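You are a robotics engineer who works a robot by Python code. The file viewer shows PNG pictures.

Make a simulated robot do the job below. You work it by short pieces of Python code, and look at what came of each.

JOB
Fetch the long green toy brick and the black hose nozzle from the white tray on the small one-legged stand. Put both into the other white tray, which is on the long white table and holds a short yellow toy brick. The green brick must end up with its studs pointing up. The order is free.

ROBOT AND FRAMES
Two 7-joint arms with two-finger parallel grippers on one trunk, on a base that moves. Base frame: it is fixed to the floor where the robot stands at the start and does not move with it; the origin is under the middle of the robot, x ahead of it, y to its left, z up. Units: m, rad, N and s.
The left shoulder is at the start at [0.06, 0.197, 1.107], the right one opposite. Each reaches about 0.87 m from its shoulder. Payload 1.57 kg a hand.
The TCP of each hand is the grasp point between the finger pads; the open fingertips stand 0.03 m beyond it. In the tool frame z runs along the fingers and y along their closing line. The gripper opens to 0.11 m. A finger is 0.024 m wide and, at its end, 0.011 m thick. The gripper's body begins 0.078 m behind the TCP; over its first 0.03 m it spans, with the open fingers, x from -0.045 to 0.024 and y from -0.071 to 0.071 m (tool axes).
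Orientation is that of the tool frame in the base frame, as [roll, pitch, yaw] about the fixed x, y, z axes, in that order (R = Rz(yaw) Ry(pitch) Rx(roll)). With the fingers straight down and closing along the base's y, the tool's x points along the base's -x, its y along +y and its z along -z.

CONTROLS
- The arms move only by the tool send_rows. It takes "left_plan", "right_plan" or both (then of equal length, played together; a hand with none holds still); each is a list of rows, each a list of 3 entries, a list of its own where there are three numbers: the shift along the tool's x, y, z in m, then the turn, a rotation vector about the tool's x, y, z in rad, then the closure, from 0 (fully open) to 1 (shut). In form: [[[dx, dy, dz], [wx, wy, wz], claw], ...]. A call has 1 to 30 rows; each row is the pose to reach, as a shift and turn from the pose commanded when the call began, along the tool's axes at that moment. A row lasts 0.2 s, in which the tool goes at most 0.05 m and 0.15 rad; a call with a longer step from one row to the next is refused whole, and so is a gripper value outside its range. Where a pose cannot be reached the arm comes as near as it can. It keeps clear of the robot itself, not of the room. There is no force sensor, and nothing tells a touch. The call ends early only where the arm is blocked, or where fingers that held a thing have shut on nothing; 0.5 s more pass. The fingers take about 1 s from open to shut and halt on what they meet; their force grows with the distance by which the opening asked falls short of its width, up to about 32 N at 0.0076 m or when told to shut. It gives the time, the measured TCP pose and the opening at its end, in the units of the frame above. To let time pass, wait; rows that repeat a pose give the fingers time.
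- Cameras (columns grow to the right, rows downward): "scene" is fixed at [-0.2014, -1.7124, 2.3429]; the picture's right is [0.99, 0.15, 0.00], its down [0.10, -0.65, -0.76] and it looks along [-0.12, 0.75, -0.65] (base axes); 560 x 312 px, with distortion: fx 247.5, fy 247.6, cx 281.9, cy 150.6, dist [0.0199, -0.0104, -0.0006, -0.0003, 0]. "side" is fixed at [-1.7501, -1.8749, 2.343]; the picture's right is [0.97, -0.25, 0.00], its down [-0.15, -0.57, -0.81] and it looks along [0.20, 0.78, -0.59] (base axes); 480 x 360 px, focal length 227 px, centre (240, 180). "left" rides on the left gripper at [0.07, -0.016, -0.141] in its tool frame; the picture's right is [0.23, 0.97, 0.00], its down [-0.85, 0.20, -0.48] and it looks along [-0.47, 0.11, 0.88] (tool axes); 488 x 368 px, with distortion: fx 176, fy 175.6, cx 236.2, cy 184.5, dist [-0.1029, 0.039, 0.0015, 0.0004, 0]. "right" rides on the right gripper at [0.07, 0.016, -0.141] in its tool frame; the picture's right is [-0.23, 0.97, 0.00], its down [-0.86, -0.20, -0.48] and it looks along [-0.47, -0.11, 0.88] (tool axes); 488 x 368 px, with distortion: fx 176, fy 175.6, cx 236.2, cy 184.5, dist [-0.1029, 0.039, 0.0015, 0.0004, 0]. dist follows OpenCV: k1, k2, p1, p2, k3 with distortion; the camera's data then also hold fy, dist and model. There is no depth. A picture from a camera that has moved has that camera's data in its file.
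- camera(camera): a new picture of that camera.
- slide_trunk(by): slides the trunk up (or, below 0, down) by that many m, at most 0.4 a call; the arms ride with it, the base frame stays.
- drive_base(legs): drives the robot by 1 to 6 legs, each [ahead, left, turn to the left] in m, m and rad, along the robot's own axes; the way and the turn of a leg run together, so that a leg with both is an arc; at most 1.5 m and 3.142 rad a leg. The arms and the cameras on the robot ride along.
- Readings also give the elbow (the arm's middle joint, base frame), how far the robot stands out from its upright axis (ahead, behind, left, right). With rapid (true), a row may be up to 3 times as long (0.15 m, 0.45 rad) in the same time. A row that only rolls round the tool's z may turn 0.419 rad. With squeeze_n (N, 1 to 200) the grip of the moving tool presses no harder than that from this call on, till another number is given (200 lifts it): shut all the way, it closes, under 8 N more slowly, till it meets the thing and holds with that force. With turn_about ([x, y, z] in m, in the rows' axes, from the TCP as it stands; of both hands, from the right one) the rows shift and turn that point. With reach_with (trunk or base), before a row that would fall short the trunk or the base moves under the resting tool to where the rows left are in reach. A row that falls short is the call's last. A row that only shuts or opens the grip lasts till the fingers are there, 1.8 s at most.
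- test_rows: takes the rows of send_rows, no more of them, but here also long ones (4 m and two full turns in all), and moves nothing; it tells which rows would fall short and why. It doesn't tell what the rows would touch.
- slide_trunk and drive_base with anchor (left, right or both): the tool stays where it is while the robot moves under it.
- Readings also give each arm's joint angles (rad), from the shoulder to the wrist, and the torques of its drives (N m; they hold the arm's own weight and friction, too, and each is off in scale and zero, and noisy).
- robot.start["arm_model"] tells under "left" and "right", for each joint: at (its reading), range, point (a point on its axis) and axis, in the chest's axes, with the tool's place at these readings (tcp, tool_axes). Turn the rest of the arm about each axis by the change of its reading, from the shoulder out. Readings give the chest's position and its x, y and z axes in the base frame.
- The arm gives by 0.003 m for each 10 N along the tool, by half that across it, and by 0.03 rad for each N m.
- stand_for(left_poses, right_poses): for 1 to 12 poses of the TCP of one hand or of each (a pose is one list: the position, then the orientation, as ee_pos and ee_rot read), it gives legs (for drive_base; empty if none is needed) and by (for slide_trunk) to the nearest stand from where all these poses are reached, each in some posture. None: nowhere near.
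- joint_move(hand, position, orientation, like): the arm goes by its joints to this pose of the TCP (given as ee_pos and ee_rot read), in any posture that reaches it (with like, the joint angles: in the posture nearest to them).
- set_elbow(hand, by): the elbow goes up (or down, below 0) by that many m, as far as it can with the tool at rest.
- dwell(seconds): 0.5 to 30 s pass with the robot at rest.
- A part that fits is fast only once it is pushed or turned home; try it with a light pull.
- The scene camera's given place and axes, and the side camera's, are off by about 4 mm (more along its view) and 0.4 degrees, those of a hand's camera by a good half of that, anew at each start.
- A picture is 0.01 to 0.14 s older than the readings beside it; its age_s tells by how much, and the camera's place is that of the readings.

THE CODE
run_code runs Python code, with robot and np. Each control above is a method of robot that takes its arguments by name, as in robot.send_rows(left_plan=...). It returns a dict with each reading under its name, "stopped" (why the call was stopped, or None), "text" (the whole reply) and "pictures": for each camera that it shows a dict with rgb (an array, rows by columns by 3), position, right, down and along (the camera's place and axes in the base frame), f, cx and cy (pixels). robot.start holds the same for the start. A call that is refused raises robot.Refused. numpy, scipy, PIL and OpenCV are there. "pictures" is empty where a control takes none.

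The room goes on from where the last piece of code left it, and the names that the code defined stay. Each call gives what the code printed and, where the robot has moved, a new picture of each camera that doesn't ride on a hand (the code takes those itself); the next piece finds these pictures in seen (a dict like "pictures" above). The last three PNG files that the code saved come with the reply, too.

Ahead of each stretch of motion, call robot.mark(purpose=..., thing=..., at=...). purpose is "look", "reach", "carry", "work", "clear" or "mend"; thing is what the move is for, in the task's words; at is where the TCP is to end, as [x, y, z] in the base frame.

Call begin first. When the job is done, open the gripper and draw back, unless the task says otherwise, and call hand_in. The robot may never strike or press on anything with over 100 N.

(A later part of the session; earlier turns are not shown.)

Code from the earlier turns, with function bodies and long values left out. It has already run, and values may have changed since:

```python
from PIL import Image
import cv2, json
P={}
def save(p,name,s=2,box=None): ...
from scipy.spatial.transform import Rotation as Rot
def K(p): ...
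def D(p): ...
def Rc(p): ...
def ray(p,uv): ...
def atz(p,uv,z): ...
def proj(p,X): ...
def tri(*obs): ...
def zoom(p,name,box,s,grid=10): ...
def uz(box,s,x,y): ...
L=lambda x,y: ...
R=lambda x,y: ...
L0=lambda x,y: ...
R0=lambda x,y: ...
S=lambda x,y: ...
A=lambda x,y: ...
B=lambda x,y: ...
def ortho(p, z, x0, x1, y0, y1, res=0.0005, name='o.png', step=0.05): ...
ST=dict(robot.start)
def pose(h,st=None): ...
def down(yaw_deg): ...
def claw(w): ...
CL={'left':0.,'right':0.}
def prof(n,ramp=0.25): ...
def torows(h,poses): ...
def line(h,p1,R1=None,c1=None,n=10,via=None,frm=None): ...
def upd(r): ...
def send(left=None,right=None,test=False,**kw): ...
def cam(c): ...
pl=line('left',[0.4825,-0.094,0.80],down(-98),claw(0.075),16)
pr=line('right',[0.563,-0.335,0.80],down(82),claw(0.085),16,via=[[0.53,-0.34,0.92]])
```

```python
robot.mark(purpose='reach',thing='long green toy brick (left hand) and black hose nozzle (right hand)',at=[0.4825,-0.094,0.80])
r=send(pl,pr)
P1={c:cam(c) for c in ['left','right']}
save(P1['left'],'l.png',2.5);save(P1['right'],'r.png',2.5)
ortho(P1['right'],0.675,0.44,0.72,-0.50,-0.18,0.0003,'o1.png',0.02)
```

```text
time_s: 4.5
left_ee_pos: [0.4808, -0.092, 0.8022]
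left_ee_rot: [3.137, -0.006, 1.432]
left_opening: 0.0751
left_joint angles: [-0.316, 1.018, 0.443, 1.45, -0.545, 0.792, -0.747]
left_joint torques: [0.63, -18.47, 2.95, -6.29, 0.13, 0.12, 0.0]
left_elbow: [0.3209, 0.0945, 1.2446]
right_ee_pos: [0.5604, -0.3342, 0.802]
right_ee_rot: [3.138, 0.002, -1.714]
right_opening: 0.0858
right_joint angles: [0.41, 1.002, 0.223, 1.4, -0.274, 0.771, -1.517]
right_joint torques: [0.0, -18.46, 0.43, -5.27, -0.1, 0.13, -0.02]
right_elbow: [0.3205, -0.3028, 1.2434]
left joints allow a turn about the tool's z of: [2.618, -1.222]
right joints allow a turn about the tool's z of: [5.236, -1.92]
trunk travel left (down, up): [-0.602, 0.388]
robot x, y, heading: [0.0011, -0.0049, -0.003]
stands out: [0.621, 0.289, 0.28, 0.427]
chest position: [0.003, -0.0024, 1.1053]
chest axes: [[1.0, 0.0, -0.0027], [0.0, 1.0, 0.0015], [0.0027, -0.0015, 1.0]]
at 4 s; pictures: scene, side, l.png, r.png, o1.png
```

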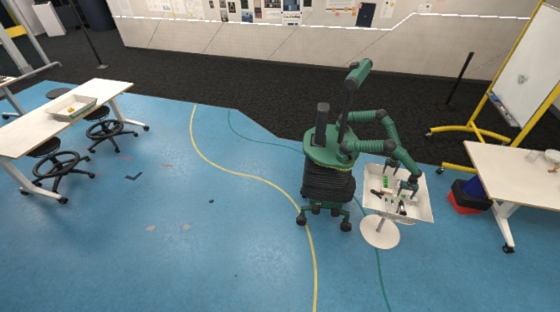

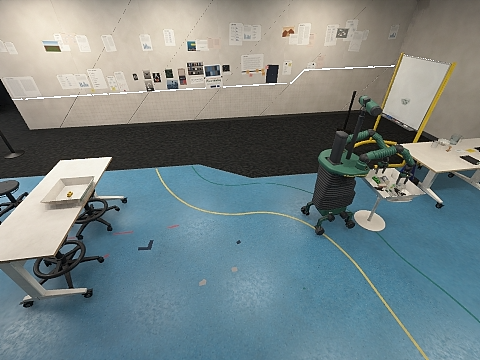

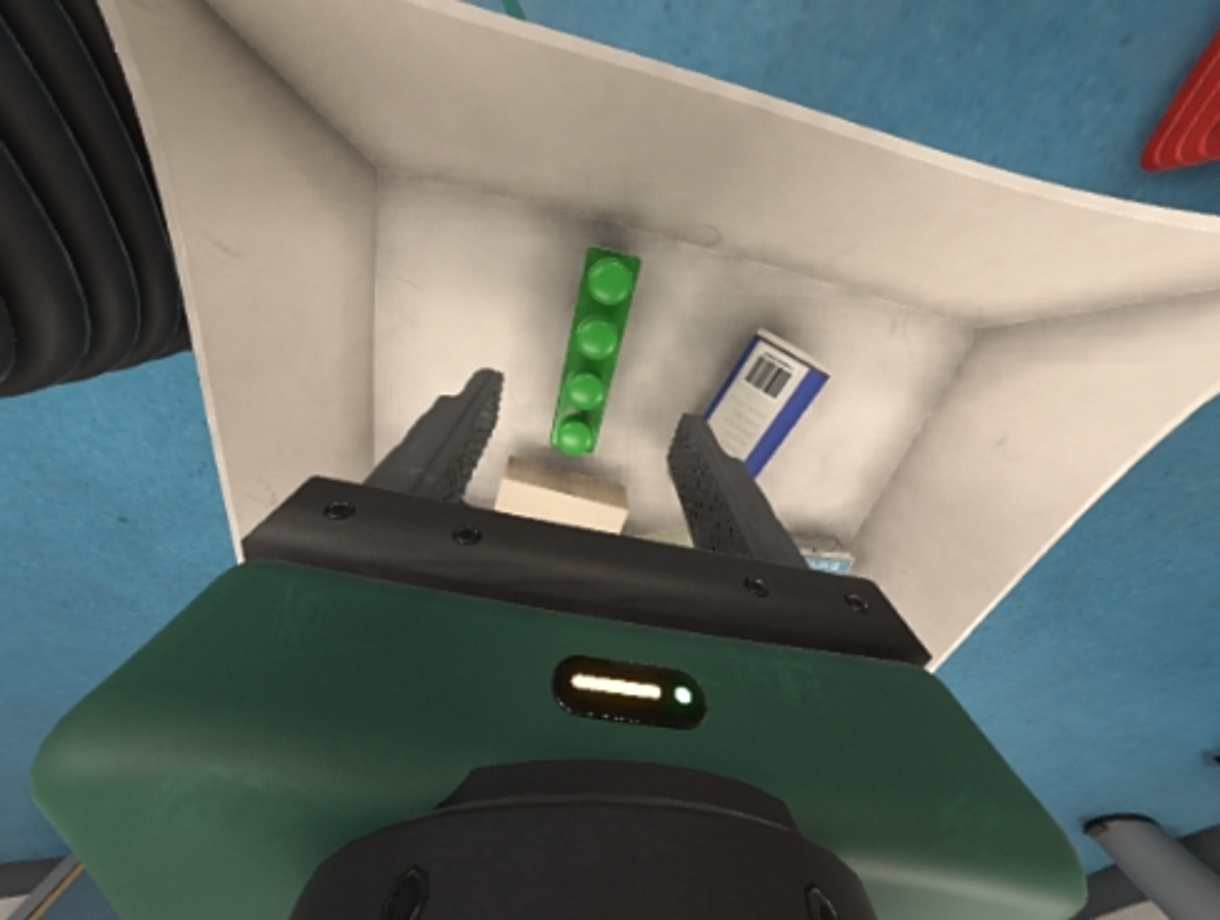

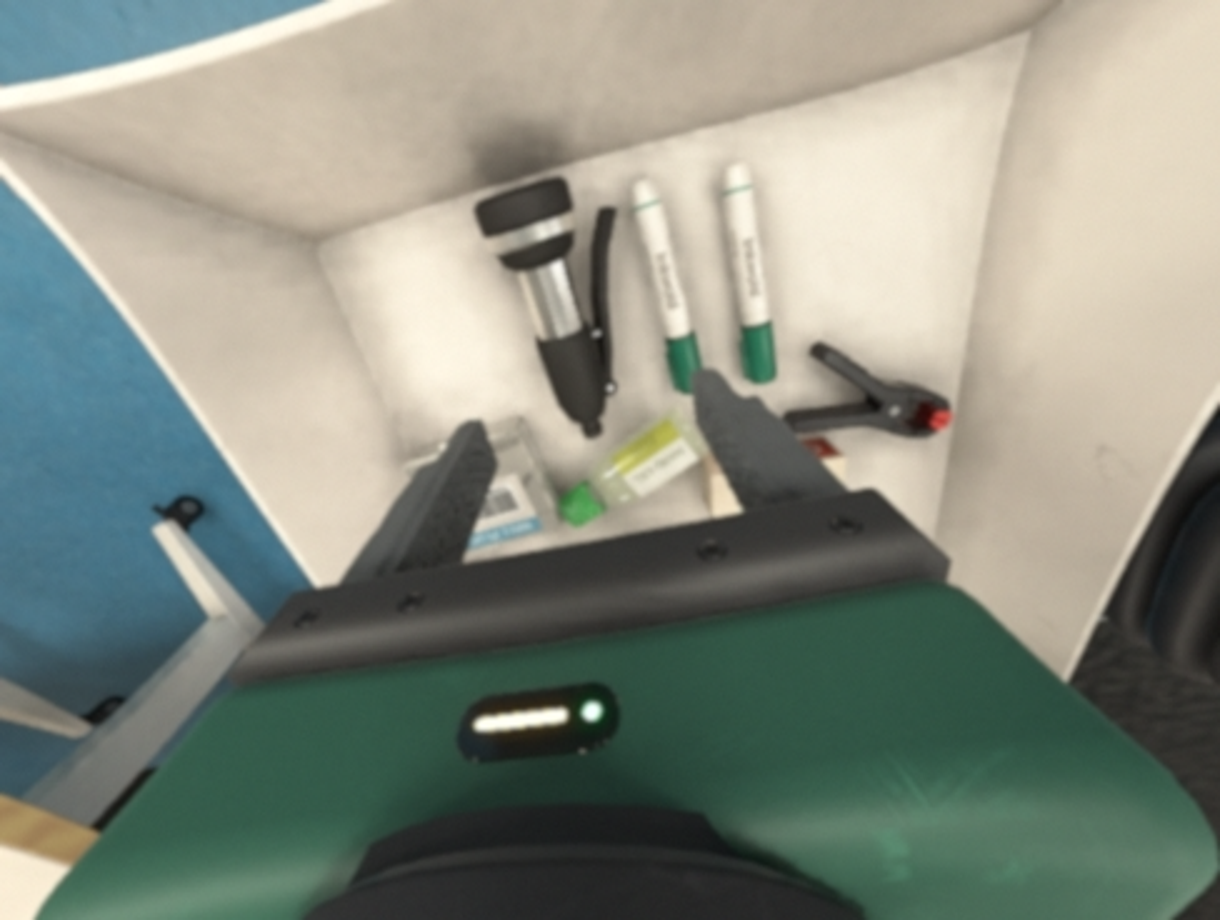

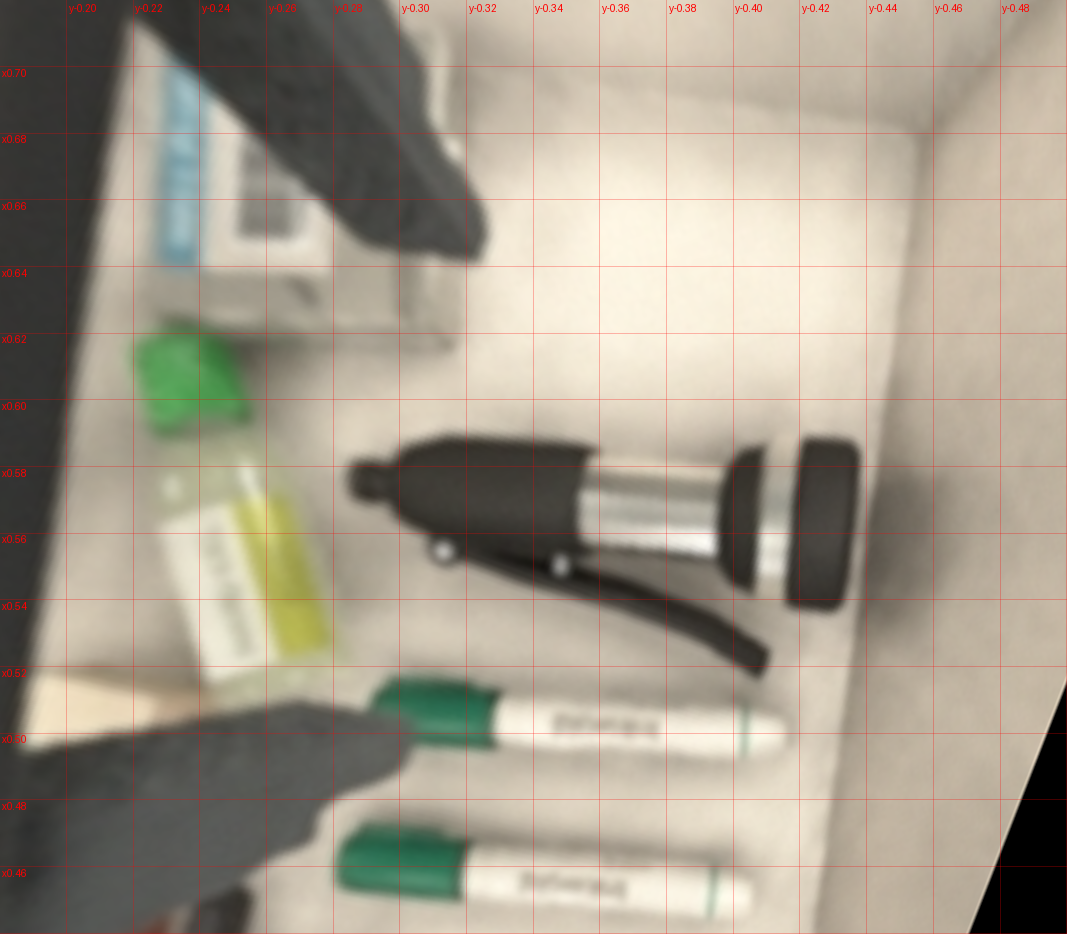

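```python
L1=lambda x,y:(P1['left'],uz((0,0),2.5,x,y)); R1=lambda x,y:(P1['right'],uz((0,0),2.5,x,y))
print('stud4',tri(L(980,541),R(1040,457),L1(609,281)))
print('stud3',tri(L(908,515),R(968,463),L1(595,340)))
print('stud2',tri(L(836,490),R(895,468),L1(583,392)))
print('stud1',tri(L(765,465),L1(573,439)),atz(*L1(573,439),0.695))
print('corner nl',tri(L0(660,217),R0(1008,283),L1(378,170)))
print('corner nr',tri(L0(226,35),R0(556,316),R1(1030,32)))
print('corner fr',tri(L0(234,431),R1(318,243)))
print('cap1',tri(L(427,333),R(421,481),R1(759,352)))
print('m1',tri(L(195,262),R(197,508),R1(738,190)))
print('m2',tri(L(188,378),R(198,607),R1(648,204)))
print('lever',tri(L(186,424),R(197,638),R1(607,210)))
print('riv1',tri(L(324,522),R1(596,333)))
print('riv2',tri(L(387,544),R1(611,388)))
print('tail',tri(L(450,596),R1(593,434)))
print('red',tri(L(647,87),R(621,186),R1(938,419)))
ortho(P1['left'],0.678,0.40,0.58,-0.19,0.0,0.0002,'o1.png',0.02)
ortho(P1['right'],0.668,0.48,0.64,-0.46,-0.26,0.0002,'o2.png',0.02)
```

```text
stud4 (array([ 0.4878, -0.0471,  0.6957]), [0.0011, 0.0014, 0.0021])
stud3 (array([ 0.4833, -0.0788,  0.6968]), [0.0013, 0.001, 0.002])
stud2 (array([ 0.4792, -0.1099,  0.6966]), [0.0017, 0.0005, 0.002])
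stud1 (array([ 0.4749, -0.139 ,  0.7009]), [0.0015, 0.0015]) [ 0.4738 -0.1408  0.695 ]
corner nl (array([ 0.3521, -0.0011,  0.6616]), [0.0024, 0.0011, 0.0015])
corner nr (array([ 0.2969, -0.4071,  0.6534]), [0.0015, 0.0019, 0.0014])
corner fr (array([ 0.6902, -0.4592,  0.6569]), [0.0024, 0.0024])
cap1 (array([ 0.4584, -0.2981,  0.6648]), [0.0004, 0.0003, 0.0004])
m1 (array([ 0.4492, -0.3943,  0.667 ]), [0.0008, 0.0009, 0.0013])
m2 (array([ 0.4986, -0.4043,  0.6667]), [0.0003, 0.0008, 0.0006])
lever (array([ 0.5201, -0.4098,  0.6617]), [0.0009, 0.0009, 0.0009])
riv1 (array([ 0.5517, -0.3467,  0.6657]), [0.0004, 0.0004])
riv2 (array([ 0.5541, -0.3125,  0.6734]), [0.0004, 0.0004])
tail (array([ 0.5762, -0.2849,  0.6688]), [0.0014, 0.0014])
red (array([ 0.3483, -0.2102,  0.6715]), [0.0003, 0.0004, 0.0003])
at 4 s; pictures: o1.png, o2.png
```

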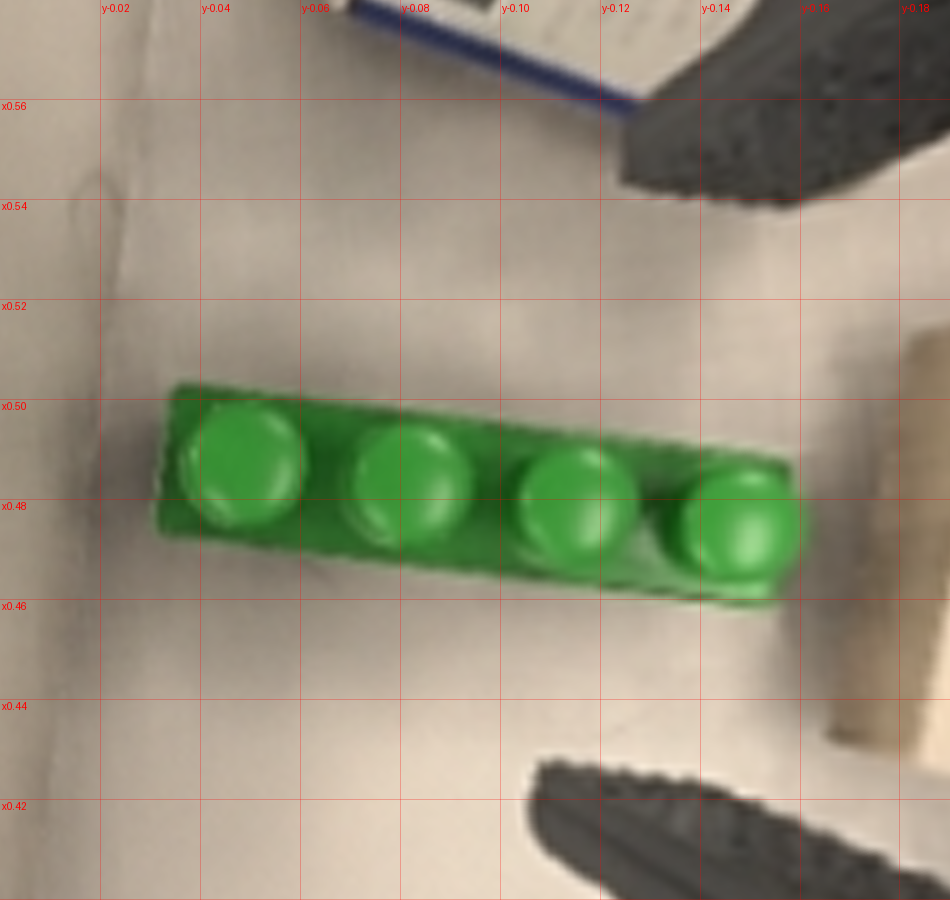

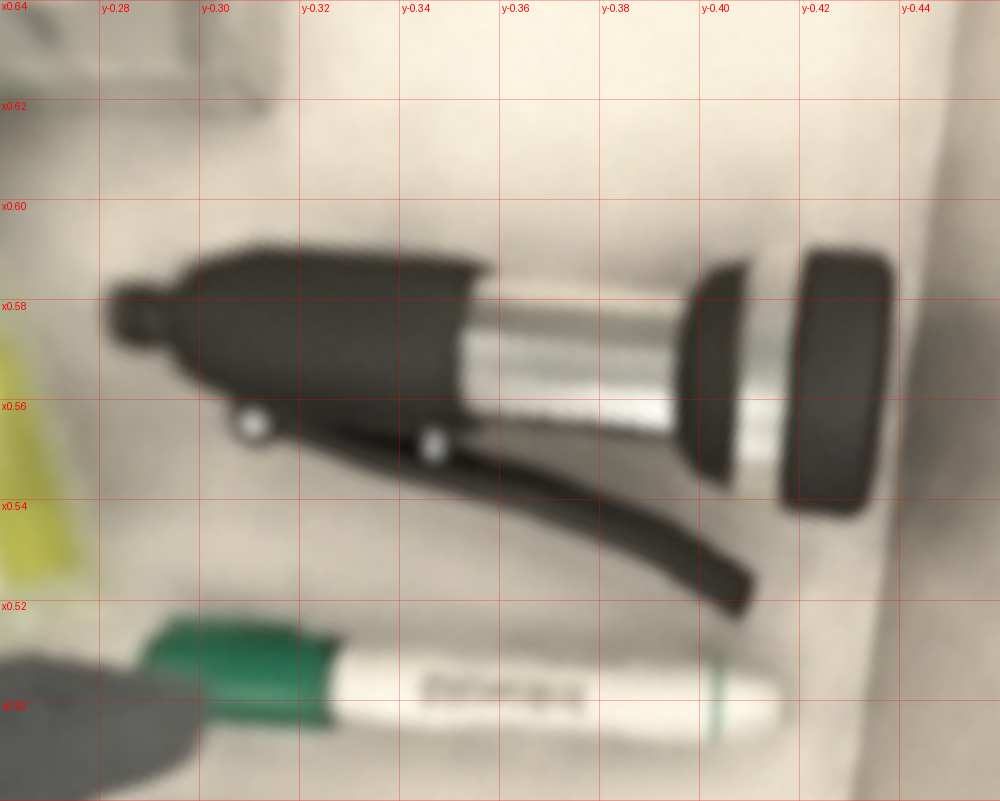

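```python
gl=[0.481,-0.095,0.691]; gr=[0.566,-0.342,0.689]
robot.mark(purpose='reach',thing='long green toy brick (left hand) and black hose nozzle (right hand)',at=gl)
pl=line('left',gl,down(-97),claw(0.06),8,via=[[0.481,-0.095,0.77]])
pr=line('right',gr,down(80),claw(0.068),8,via=[[0.566,-0.342,0.77]])
pr=[(p,R_,min(claw(0.068),CL['right']+(i+1)*0.05)) for i,(p,R_,c) in enumerate(pr)]
r=send(pl,pr)
P2={c:cam(c) for c in ['left','right']}
save(P2['left'],'l.png',2);save(P2['right'],'r.png',2)
```

```text
time_s: 6.7
left_ee_pos: [0.4798, -0.0976, 0.6892]
left_ee_rot: [-3.135, 0.003, 1.449]
left_opening: 0.0591
left_joint angles: [-0.38, 1.293, 0.368, 1.286, -0.585, 0.67, -0.728]
left_joint torques: [0.6, -19.93, 2.95, -5.29, 0.13, 0.04, 0.05]
left_elbow: [0.3413, 0.0716, 1.1613]
right_ee_pos: [0.5664, -0.3431, 0.6879]
right_ee_rot: [-3.141, -0.002, -1.742]
right_opening: 0.0692
right_joint angles: [0.387, 1.299, 0.185, 1.206, -0.297, 0.66, -1.501]
right_joint torques: [-0.25, -20.03, 0.32, -4.26, -0.18, -0.06, -0.01]
right_elbow: [0.3483, -0.3094, 1.1541]
left joints allow a turn about the tool's z of: [2.443, -0.698]
right joints allow a turn about the tool's z of: [5.236, -1.745]
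trunk travel left (down, up): [-0.602, 0.388]
robot x, y, heading: [0.0011, -0.0049, -0.003]
stands out: [0.625, 0.289, 0.282, 0.435]
chest position: [0.0034, -0.0027, 1.1053]
chest axes: [[1.0, 0.0, -0.003], [0.0, 1.0, 0.0018], [0.003, -0.0018, 1.0]]
at 7 s; pictures: scene, side, l.png, r.png
```

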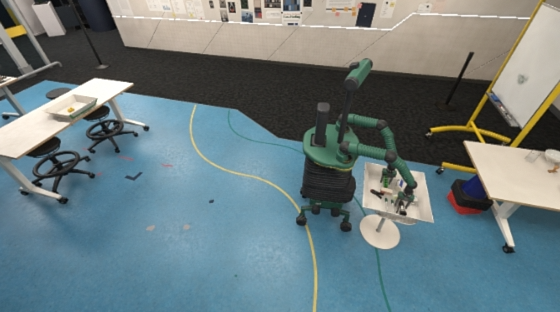

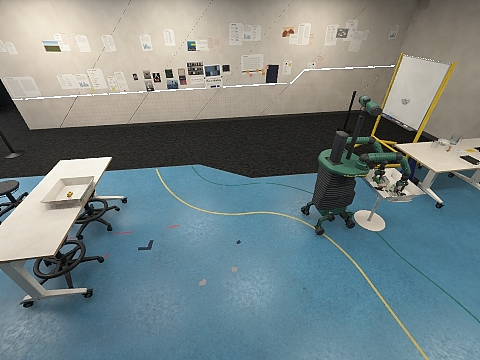

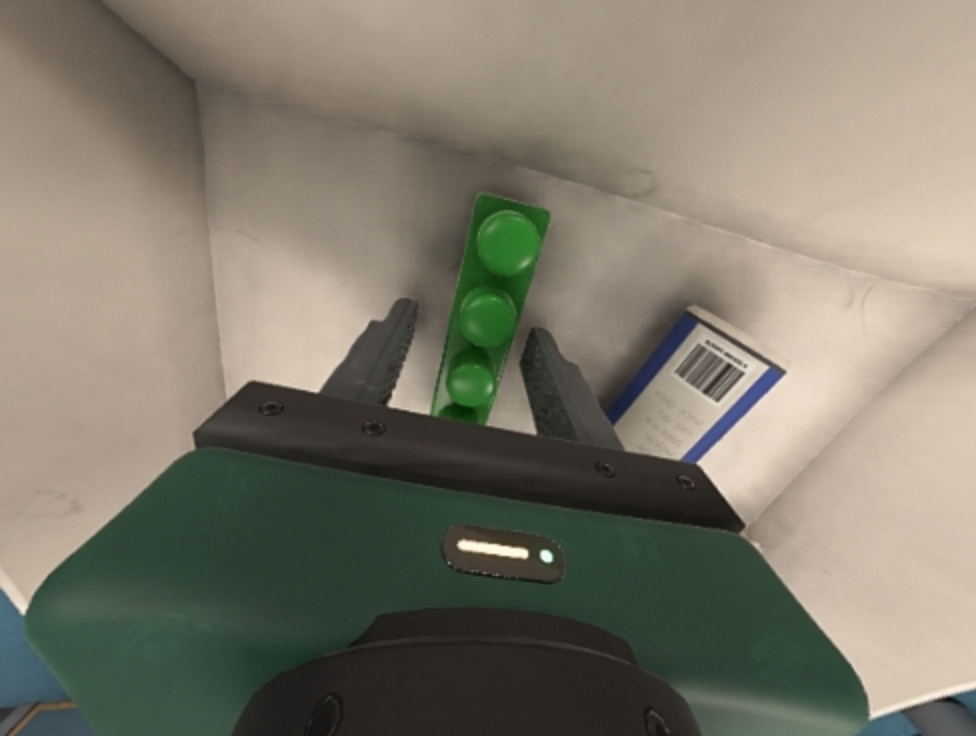

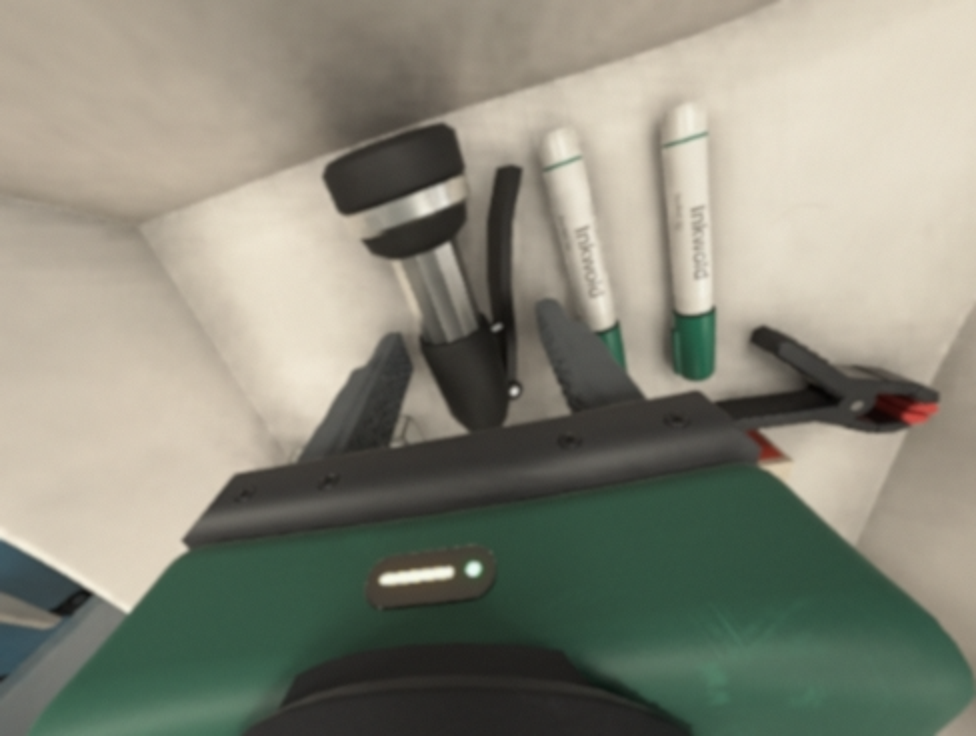

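```python
robot.mark(purpose='reach',thing='long green toy brick (left hand) and black hose nozzle (right hand)',at=gl)
row=[[[0,0,0],[0,0,0],1.0]]
r=upd(robot.send_rows(left_plan=row,right_plan=row)); CL['left']=CL['right']=1.0
P3={c:cam(c) for c in ['left','right']}
save(P3['left'],'l.png',2);save(P3['right'],'r.png',2)
```

```text
time_s: 7.8
left_ee_pos: [0.4795, -0.0974, 0.6892]
left_ee_rot: [-3.136, 0.006, 1.451]
left_opening: 0.0306
left_joint angles: [-0.375, 1.293, 0.37, 1.292, -0.583, 0.663, -0.73]
left_joint torques: [0.13, -19.12, 2.93, -5.79, 0.11, 0.1, 0.12]
left_elbow: [0.342, 0.0713, 1.1612]
right_ee_pos: [0.5661, -0.3434, 0.6883]
right_ee_rot: [3.137, 0.001, -1.739]
right_opening: 0.0449
right_joint angles: [0.389, 1.299, 0.187, 1.203, -0.297, 0.667, -1.504]
right_joint torques: [-0.49, -19.2, 0.53, -4.56, -0.02, 0.2, 0.04]
right_elbow: [0.3483, -0.3094, 1.1541]
left joints allow a turn about the tool's z of: [2.443, -0.698]
right joints allow a turn about the tool's z of: [5.236, -1.745]
trunk travel left (down, up): [-0.602, 0.388]
robot x, y, heading: [0.0011, -0.0049, -0.003]
stands out: [0.625, 0.289, 0.282, 0.435]
chest position: [0.0034, -0.0027, 1.1053]
chest axes: [[1.0, 0.0, -0.0031], [0.0, 1.0, 0.0018], [0.0031, -0.0018, 1.0]]
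at 8 s; pictures: scene, side, l.png, r.png
```

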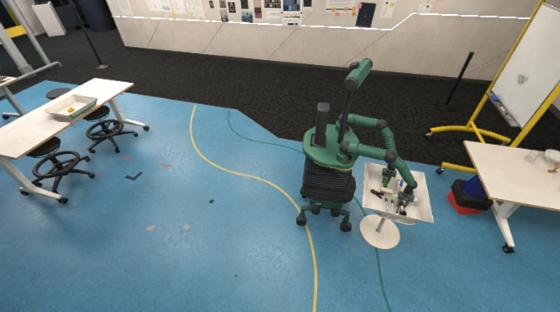

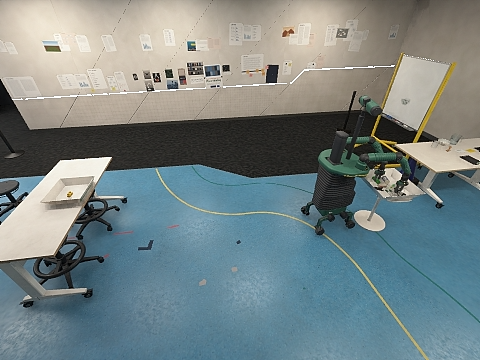

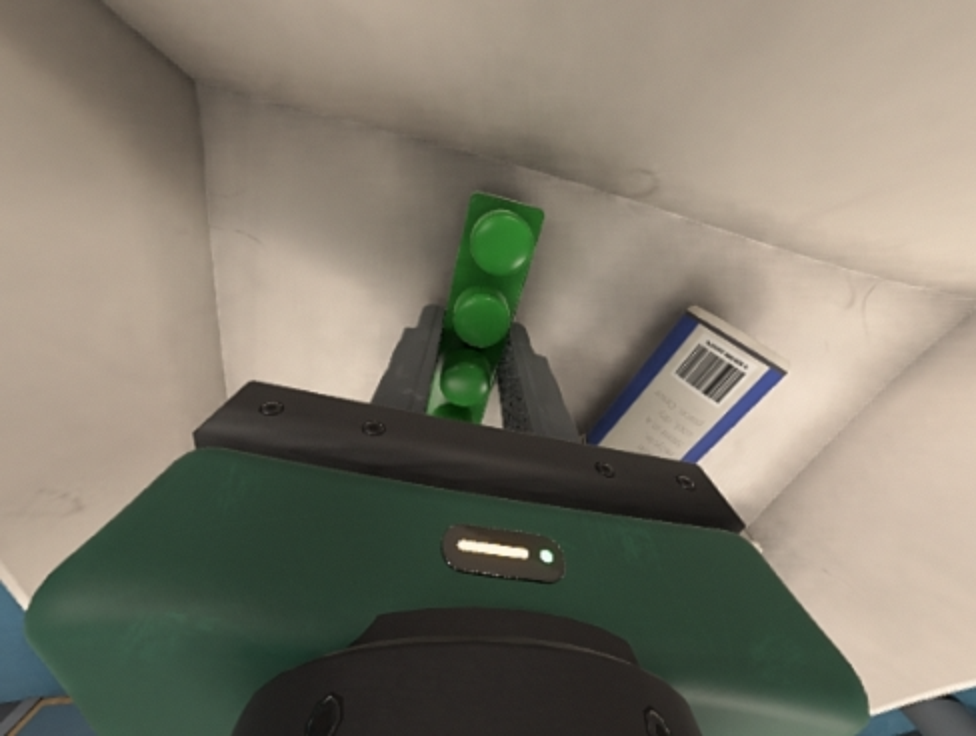

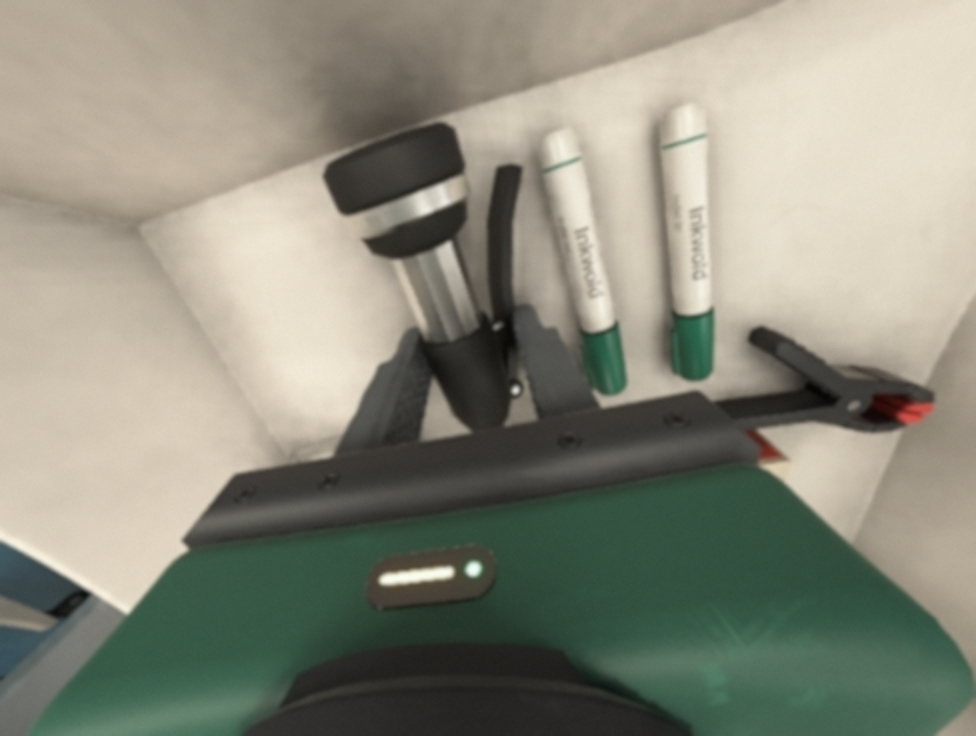

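```python
GZ={'left':0.6892,'right':0.6883}; GST=dict(ST)
pL,_=pose('left');pR,_=pose('right')
robot.mark(purpose='carry',thing='long green toy brick and black hose nozzle',at=(pL+[0,0,0.04]).tolist())
r=send(line('left',pL+[0,0,0.04],n=4),line('right',pR+[0,0,0.04],n=4))
P4={c:cam(c) for c in ['left','right']}
save(P4['left'],'l.png',2);save(P4['right'],'r.png',2)
```

```text
time_s: 9.1
left_ee_pos: [0.4797, -0.0949, 0.7309]
left_ee_rot: [-3.134, 0.006, 1.451]
left_opening: 0.0306
left_joint angles: [-0.354, 1.187, 0.391, 1.365, -0.564, 0.7, -0.733]
left_joint torques: [0.6, -19.57, 2.68, -5.61, 0.15, -0.02, 0.04]
left_elbow: [0.3352, 0.0803, 1.1922]
right_ee_pos: [0.5663, -0.341, 0.7286]
right_ee_rot: [3.137, 0.002, -1.739]
right_opening: 0.0441
right_joint angles: [0.4, 1.187, 0.199, 1.286, -0.29, 0.698, -1.501]
right_joint torques: [0.14, -19.94, 0.36, -5.14, -0.13, 0.1, 0.02]
right_elbow: [0.3395, -0.3071, 1.1901]
left joints allow a turn about the tool's z of: [2.618, -1.047]
right joints allow a turn about the tool's z of: [5.236, -1.92]
trunk travel left (down, up): [-0.602, 0.388]
robot x, y, heading: [0.0011, -0.0049, -0.003]
stands out: [0.625, 0.289, 0.281, 0.434]
chest position: [0.0035, -0.0026, 1.1052]
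chest axes: [[1.0, 0.0, -0.0033], [0.0, 1.0, 0.0019], [0.0033, -0.0019, 1.0]]
at 9 s; pictures: scene, side, l.png, r.png
```

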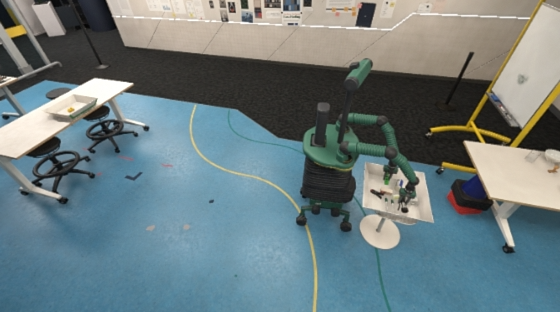

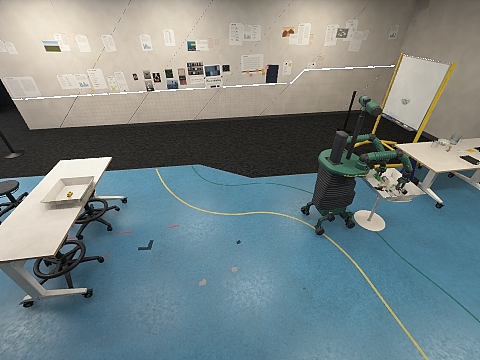

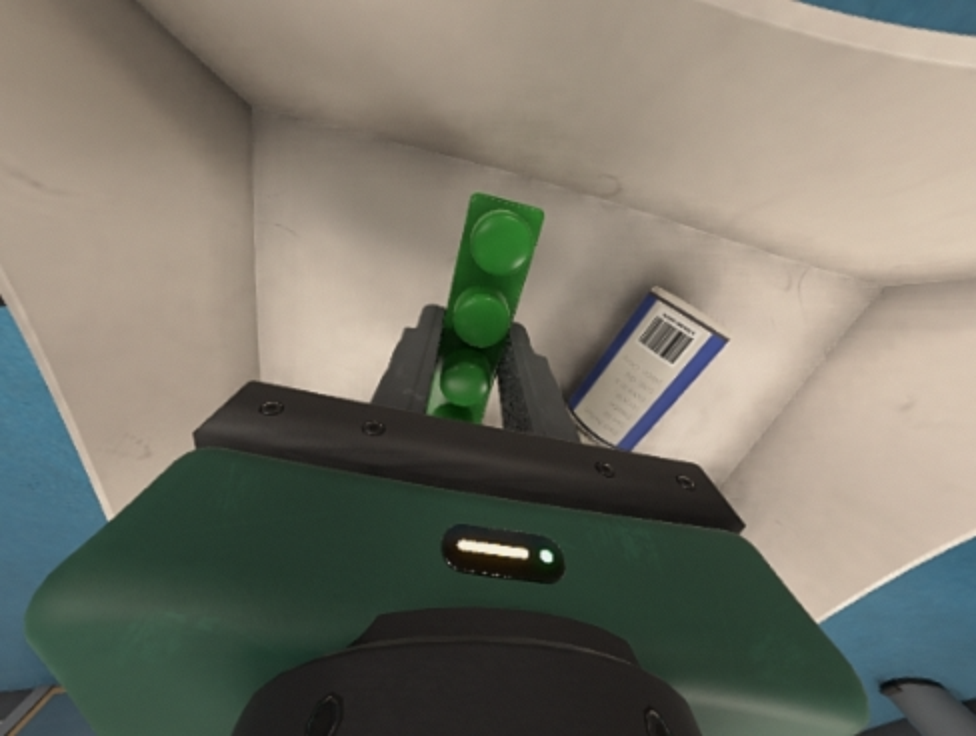

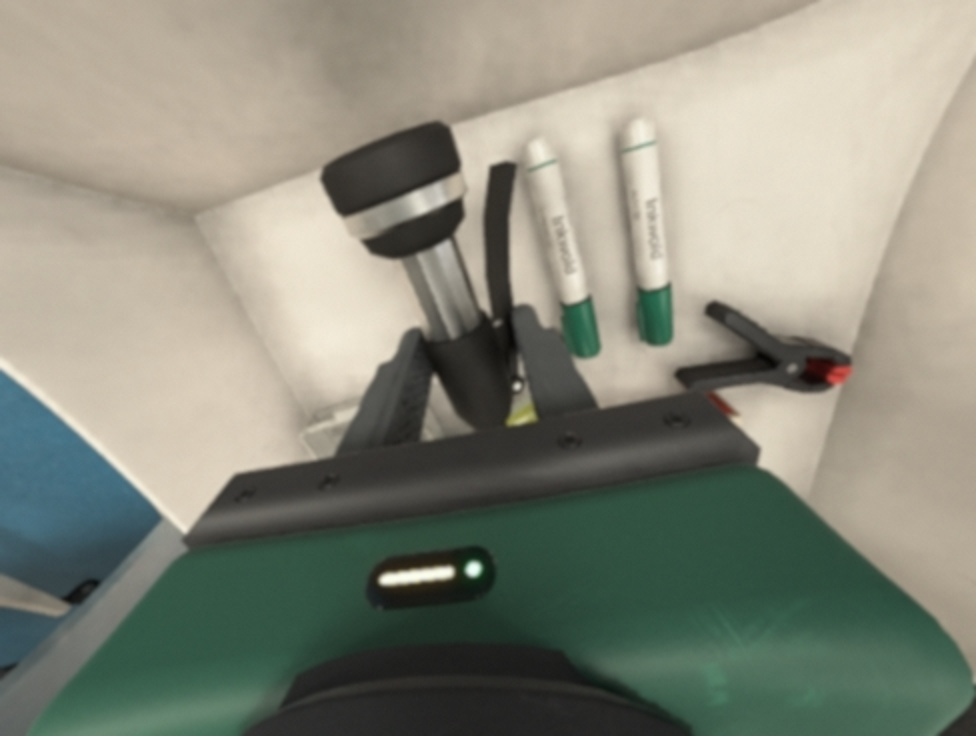

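```python
pL,_=pose('left');pR,_=pose('right')
cl=[0.48,0.12,0.97];cr=[0.48,-0.14,0.97]
pl=line('left',cl,down(-90),n=14,via=[[pL[0],pL[1],0.93]])
pr=line('right',cr,down(85),n=14,via=[[pR[0],pR[1],0.93]])
t=send(pl,pr,test=True)
if 'every row' in t['text']:
    robot.mark(purpose='carry',thing='long green toy brick and black hose nozzle',at=cl)
    r=send(pl,pr)
    P5={c:cam(c) for c in ['left','right']}
    save(P5['left'],'l.png',2);save(P5['right'],'r.png',2)
```

```text
every row is in reach
time_s: 13.1
left_ee_pos: [0.4803, 0.1172, 0.9703]
left_ee_rot: [3.136, 0.0, 1.567]
left_opening: 0.0303
left_joint angles: [0.271, 0.476, 0.576, 1.817, -0.318, 0.935, -1.133]
left_joint torques: [0.18, -12.61, 2.11, -7.0, 0.08, -0.01, 0.03]
left_elbow: [0.2291, 0.2242, 1.3711]
right_ee_pos: [0.4807, -0.1394, 0.9688]
right_ee_rot: [-3.136, -0.005, -1.664]
right_opening: 0.0441
right_joint angles: [0.154, 0.431, 0.363, 1.834, -0.197, 0.906, -1.178]
right_joint torques: [-0.15, -13.97, -0.04, -6.08, -0.19, 0.04, 0.07]
right_elbow: [0.2178, -0.2074, 1.3755]
left joints allow a turn about the tool's z of: [2.443, -4.538]
right joints allow a turn about the tool's z of: [4.363, -2.443]
trunk travel left (down, up): [-0.602, 0.388]
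robot x, y, heading: [0.0011, -0.0049, -0.003]
stands out: [0.538, 0.289, 0.284, 0.274]
chest position: [0.0021, -0.0014, 1.1065]
chest axes: [[1.0, 0.0, -0.0025], [0.0, 1.0, 0.0001], [0.0025, -0.0001, 1.0]]
at 13 s; pictures: scene, side, l.png, r.png
```

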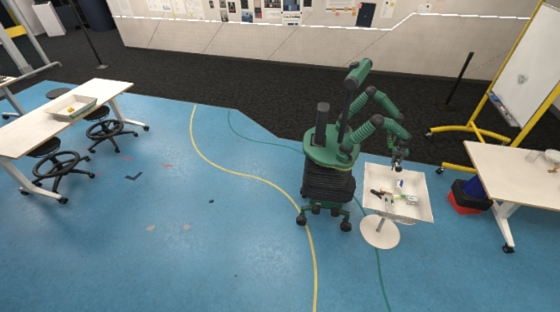

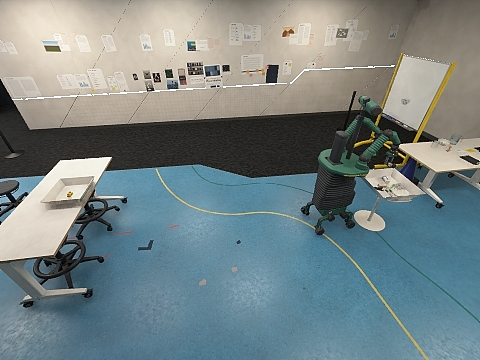

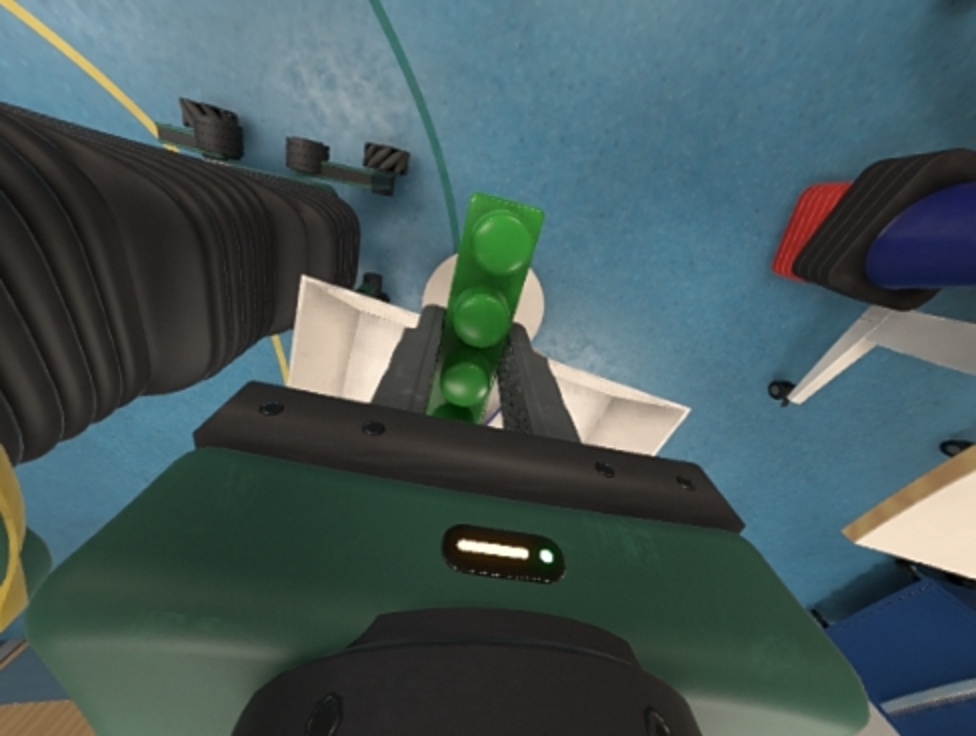

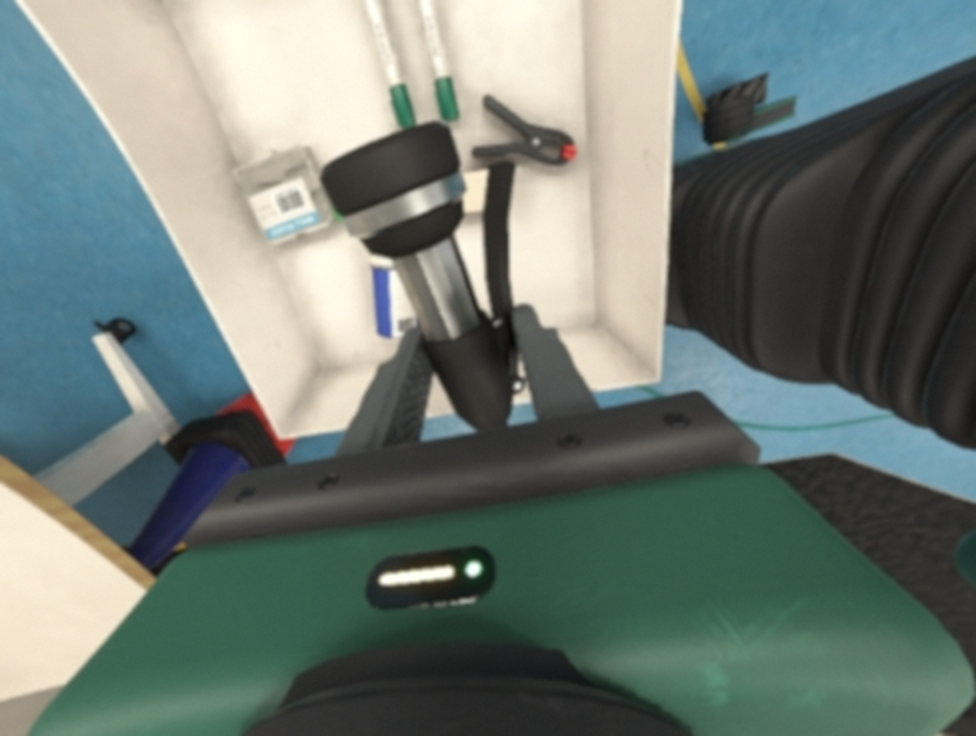

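```python
def leg(a,b):
    th=b[2]-a[2]; c,s=np.cos(a[2]),np.sin(a[2]); d=np.array([[c,s],[-s,c]])@(np.array(b[:2])-np.array(a[:2]))
    if abs(th)>1e-4:
        V=np.array([[np.sin(th),np.cos(th)-1],[1-np.cos(th),np.sin(th)]])/th; d=np.linalg.solve(V,d)
    return [float(d[0]),float(d[1]),float(th)]
w=[list(ST['robot x, y, heading']),[-0.27,0.04,-0.003],[-0.69,0.12,1.515],[-1.11,0.235,3.033]]
legs=[leg(a,b) for a,b in zip(w[:-1],w[1:])]; print(legs)
robot.mark(purpose='carry',thing='long green toy brick and black hose nozzle',at=[-2.94,0.32,0.97])
r=upd(robot.drive_base(legs=legs))
P6={c:cam(c) for c in ['left','right']}
save(P6['left'],'l.png',2);save(P6['right'],'r.png',2)
```

```text
[[-0.2712334798488651, 0.04408649917010099, 0.0], [-0.27649801679951114, 0.3819657264381121, 1.5179999999999998], [0.3962859795811349, 0.2713079204129756, 1.518]]
time_s: 22.4
left_ee_pos: [-1.5921, 0.1171, 0.9684]
left_ee_rot: [3.14, 0.003, -1.631]
left_opening: 0.0303
left_joint angles: [0.272, 0.475, 0.576, 1.819, -0.316, 0.934, -1.134]
left_joint torques: [-0.24, -13.18, 2.6, -7.5, 0.16, 0.07, 0.06]
left_elbow: [-1.3455, 0.0009, 1.3718]
right_ee_pos: [-1.5775, 0.3739, 0.9695]
right_ee_rot: [-3.138, -0.007, 1.427]
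right_opening: 0.0441
right_joint angles: [0.154, 0.429, 0.361, 1.838, -0.199, 0.904, -1.178]
right_joint torques: [0.27, -14.31, -0.26, -5.9, -0.18, 0.03, 0.01]
right_elbow: [-1.314, 0.4312, 1.3769]
trunk travel left (down, up): [-0.603, 0.387]
robot x, y, heading: [-1.1055, 0.2148, 3.091]
stands out: [0.538, 0.314, 0.298, 0.294]
chest position: [-1.1104, 0.209, 1.1067]
chest axes: [[-0.9986, 0.0525, -0.0036], [-0.0525, -0.9986, -0.0022], [-0.0037, -0.002, 1.0]]
cut short: leg 2, 3
at 22 s; pictures: scene, side, l.png, r.png
```

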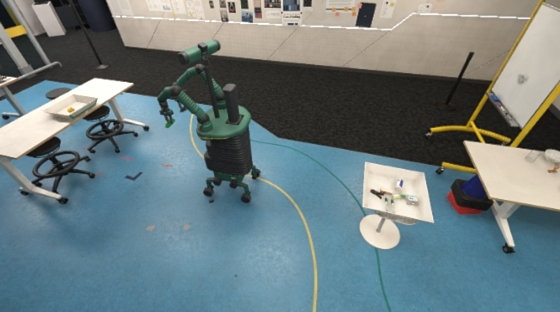

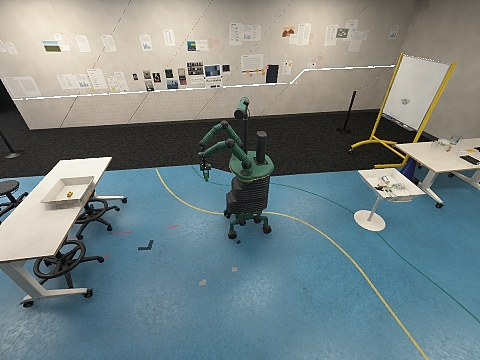

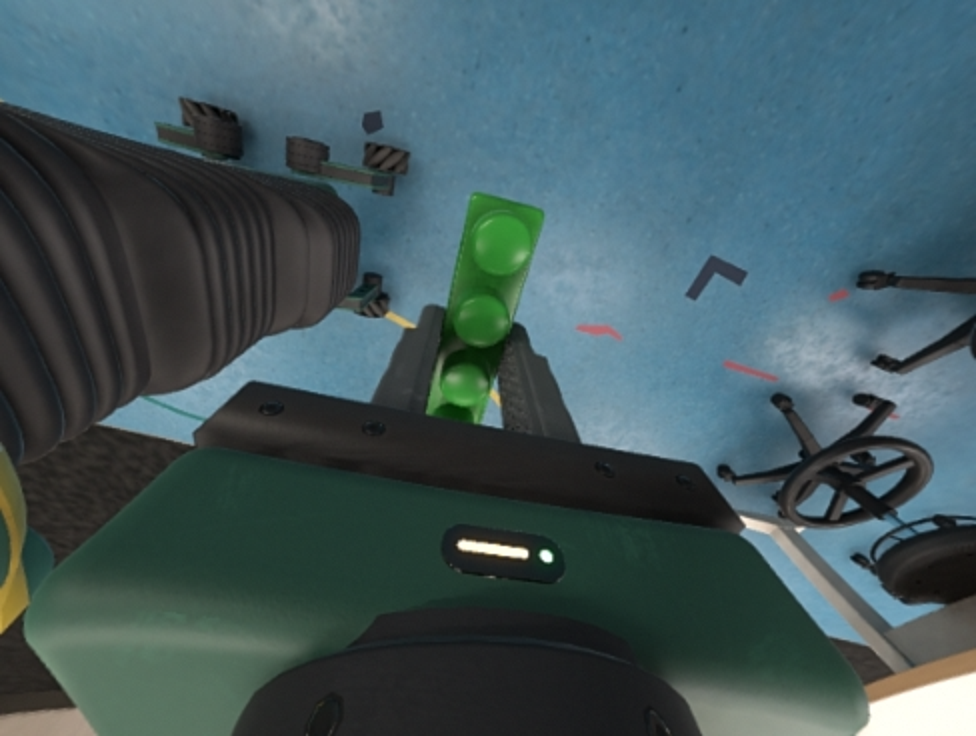

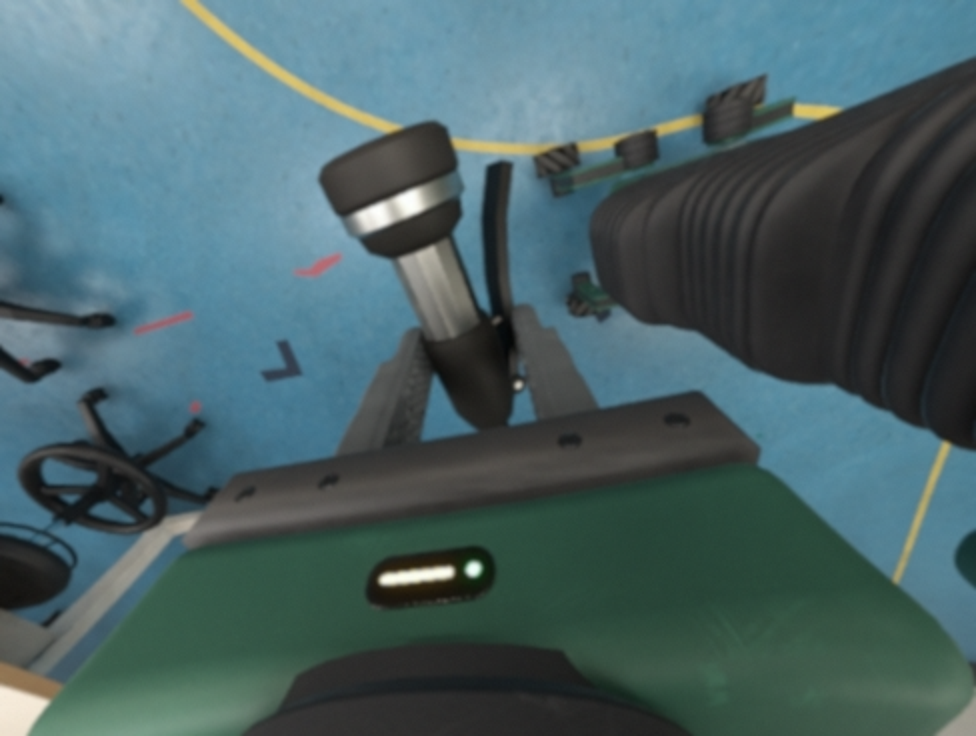

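```python
print(r['stopped'], {k:v for k,v in r.items() if 'cut' in k})
a=Image.fromarray(P['scene']['rgb']).crop((340,140,460,260)).resize((720,720),Image.BICUBIC)
b=Image.fromarray(seen['scene']['rgb']).crop((340,140,460,260)).resize((720,720),Image.BICUBIC)
im=Image.new('RGB',(1440,720));im.paste(a,(0,0));im.paste(b,(720,0));im.save('c.png')
```

```text
None {'cut short': 'leg 2, 3'}
at 22 s; pictures: c.png
```

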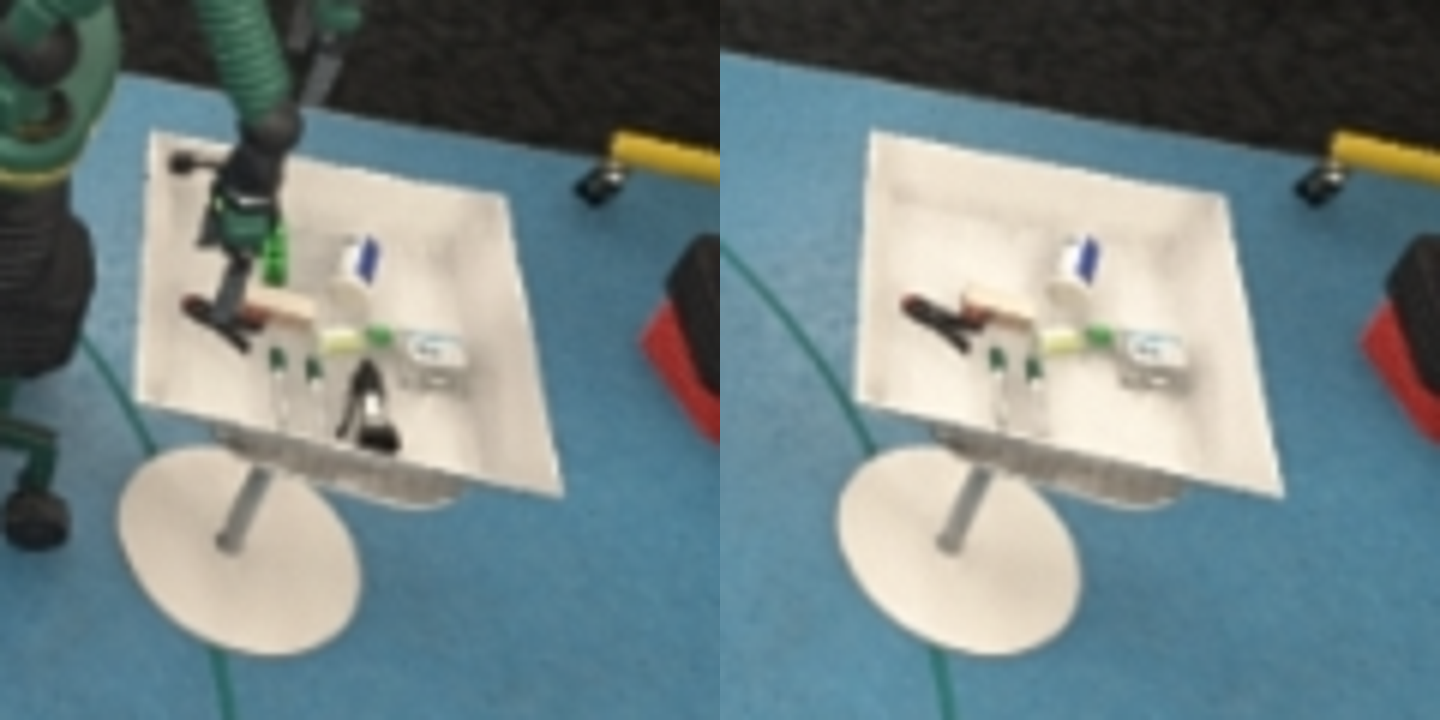

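```python
lg=leg(list(ST['robot x, y, heading']),[-2.455,0.385,3.033]); print(lg)
robot.mark(purpose='carry',thing='long green toy brick and black hose nozzle',at=[-2.945,0.32,0.97])
r=upd(robot.drive_base(legs=[lg]))
P7={c:cam(c) for c in ['left','right']}
save(P7['left'],'l.png',2.5);save(P7['right'],'r.png',2.5)
```

```text
[1.3589505640028376, -0.062373004354564235, -0.058000000000000274]
time_s: 29.3
left_ee_pos: [-2.94, 0.3192, 0.9696]
left_ee_rot: [3.137, -0.001, -1.687]
left_opening: 0.0303
left_joint angles: [0.272, 0.475, 0.576, 1.819, -0.318, 0.934, -1.133]
left_joint torques: [-0.05, -12.39, 2.03, -7.63, 0.03, 0.01, 0.03]
left_elbow: [-2.7012, 0.1877, 1.3664]
right_ee_pos: [-2.9107, 0.5768, 0.9686]
right_ee_rot: [-3.136, -0.006, 1.367]
right_opening: 0.0439
right_joint angles: [0.154, 0.429, 0.363, 1.838, -0.197, 0.904, -1.18]
right_joint torques: [-0.03, -13.26, 0.02, -6.35, -0.16, -0.01, -0.03]
right_elbow: [-2.6459, 0.6164, 1.3753]
trunk travel left (down, up): [-0.603, 0.387]
robot x, y, heading: [-2.4489, 0.3823, 3.033]
stands out: [0.537, 0.325, 0.298, 0.298]
chest position: [-2.4521, 0.385, 1.1063]
chest axes: [[-0.9939, 0.1103, -0.0021], [-0.1103, -0.9939, 0.0001], [-0.0021, 0.0003, 1.0]]
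at 29 s; pictures: scene, side, l.png, r.png
```

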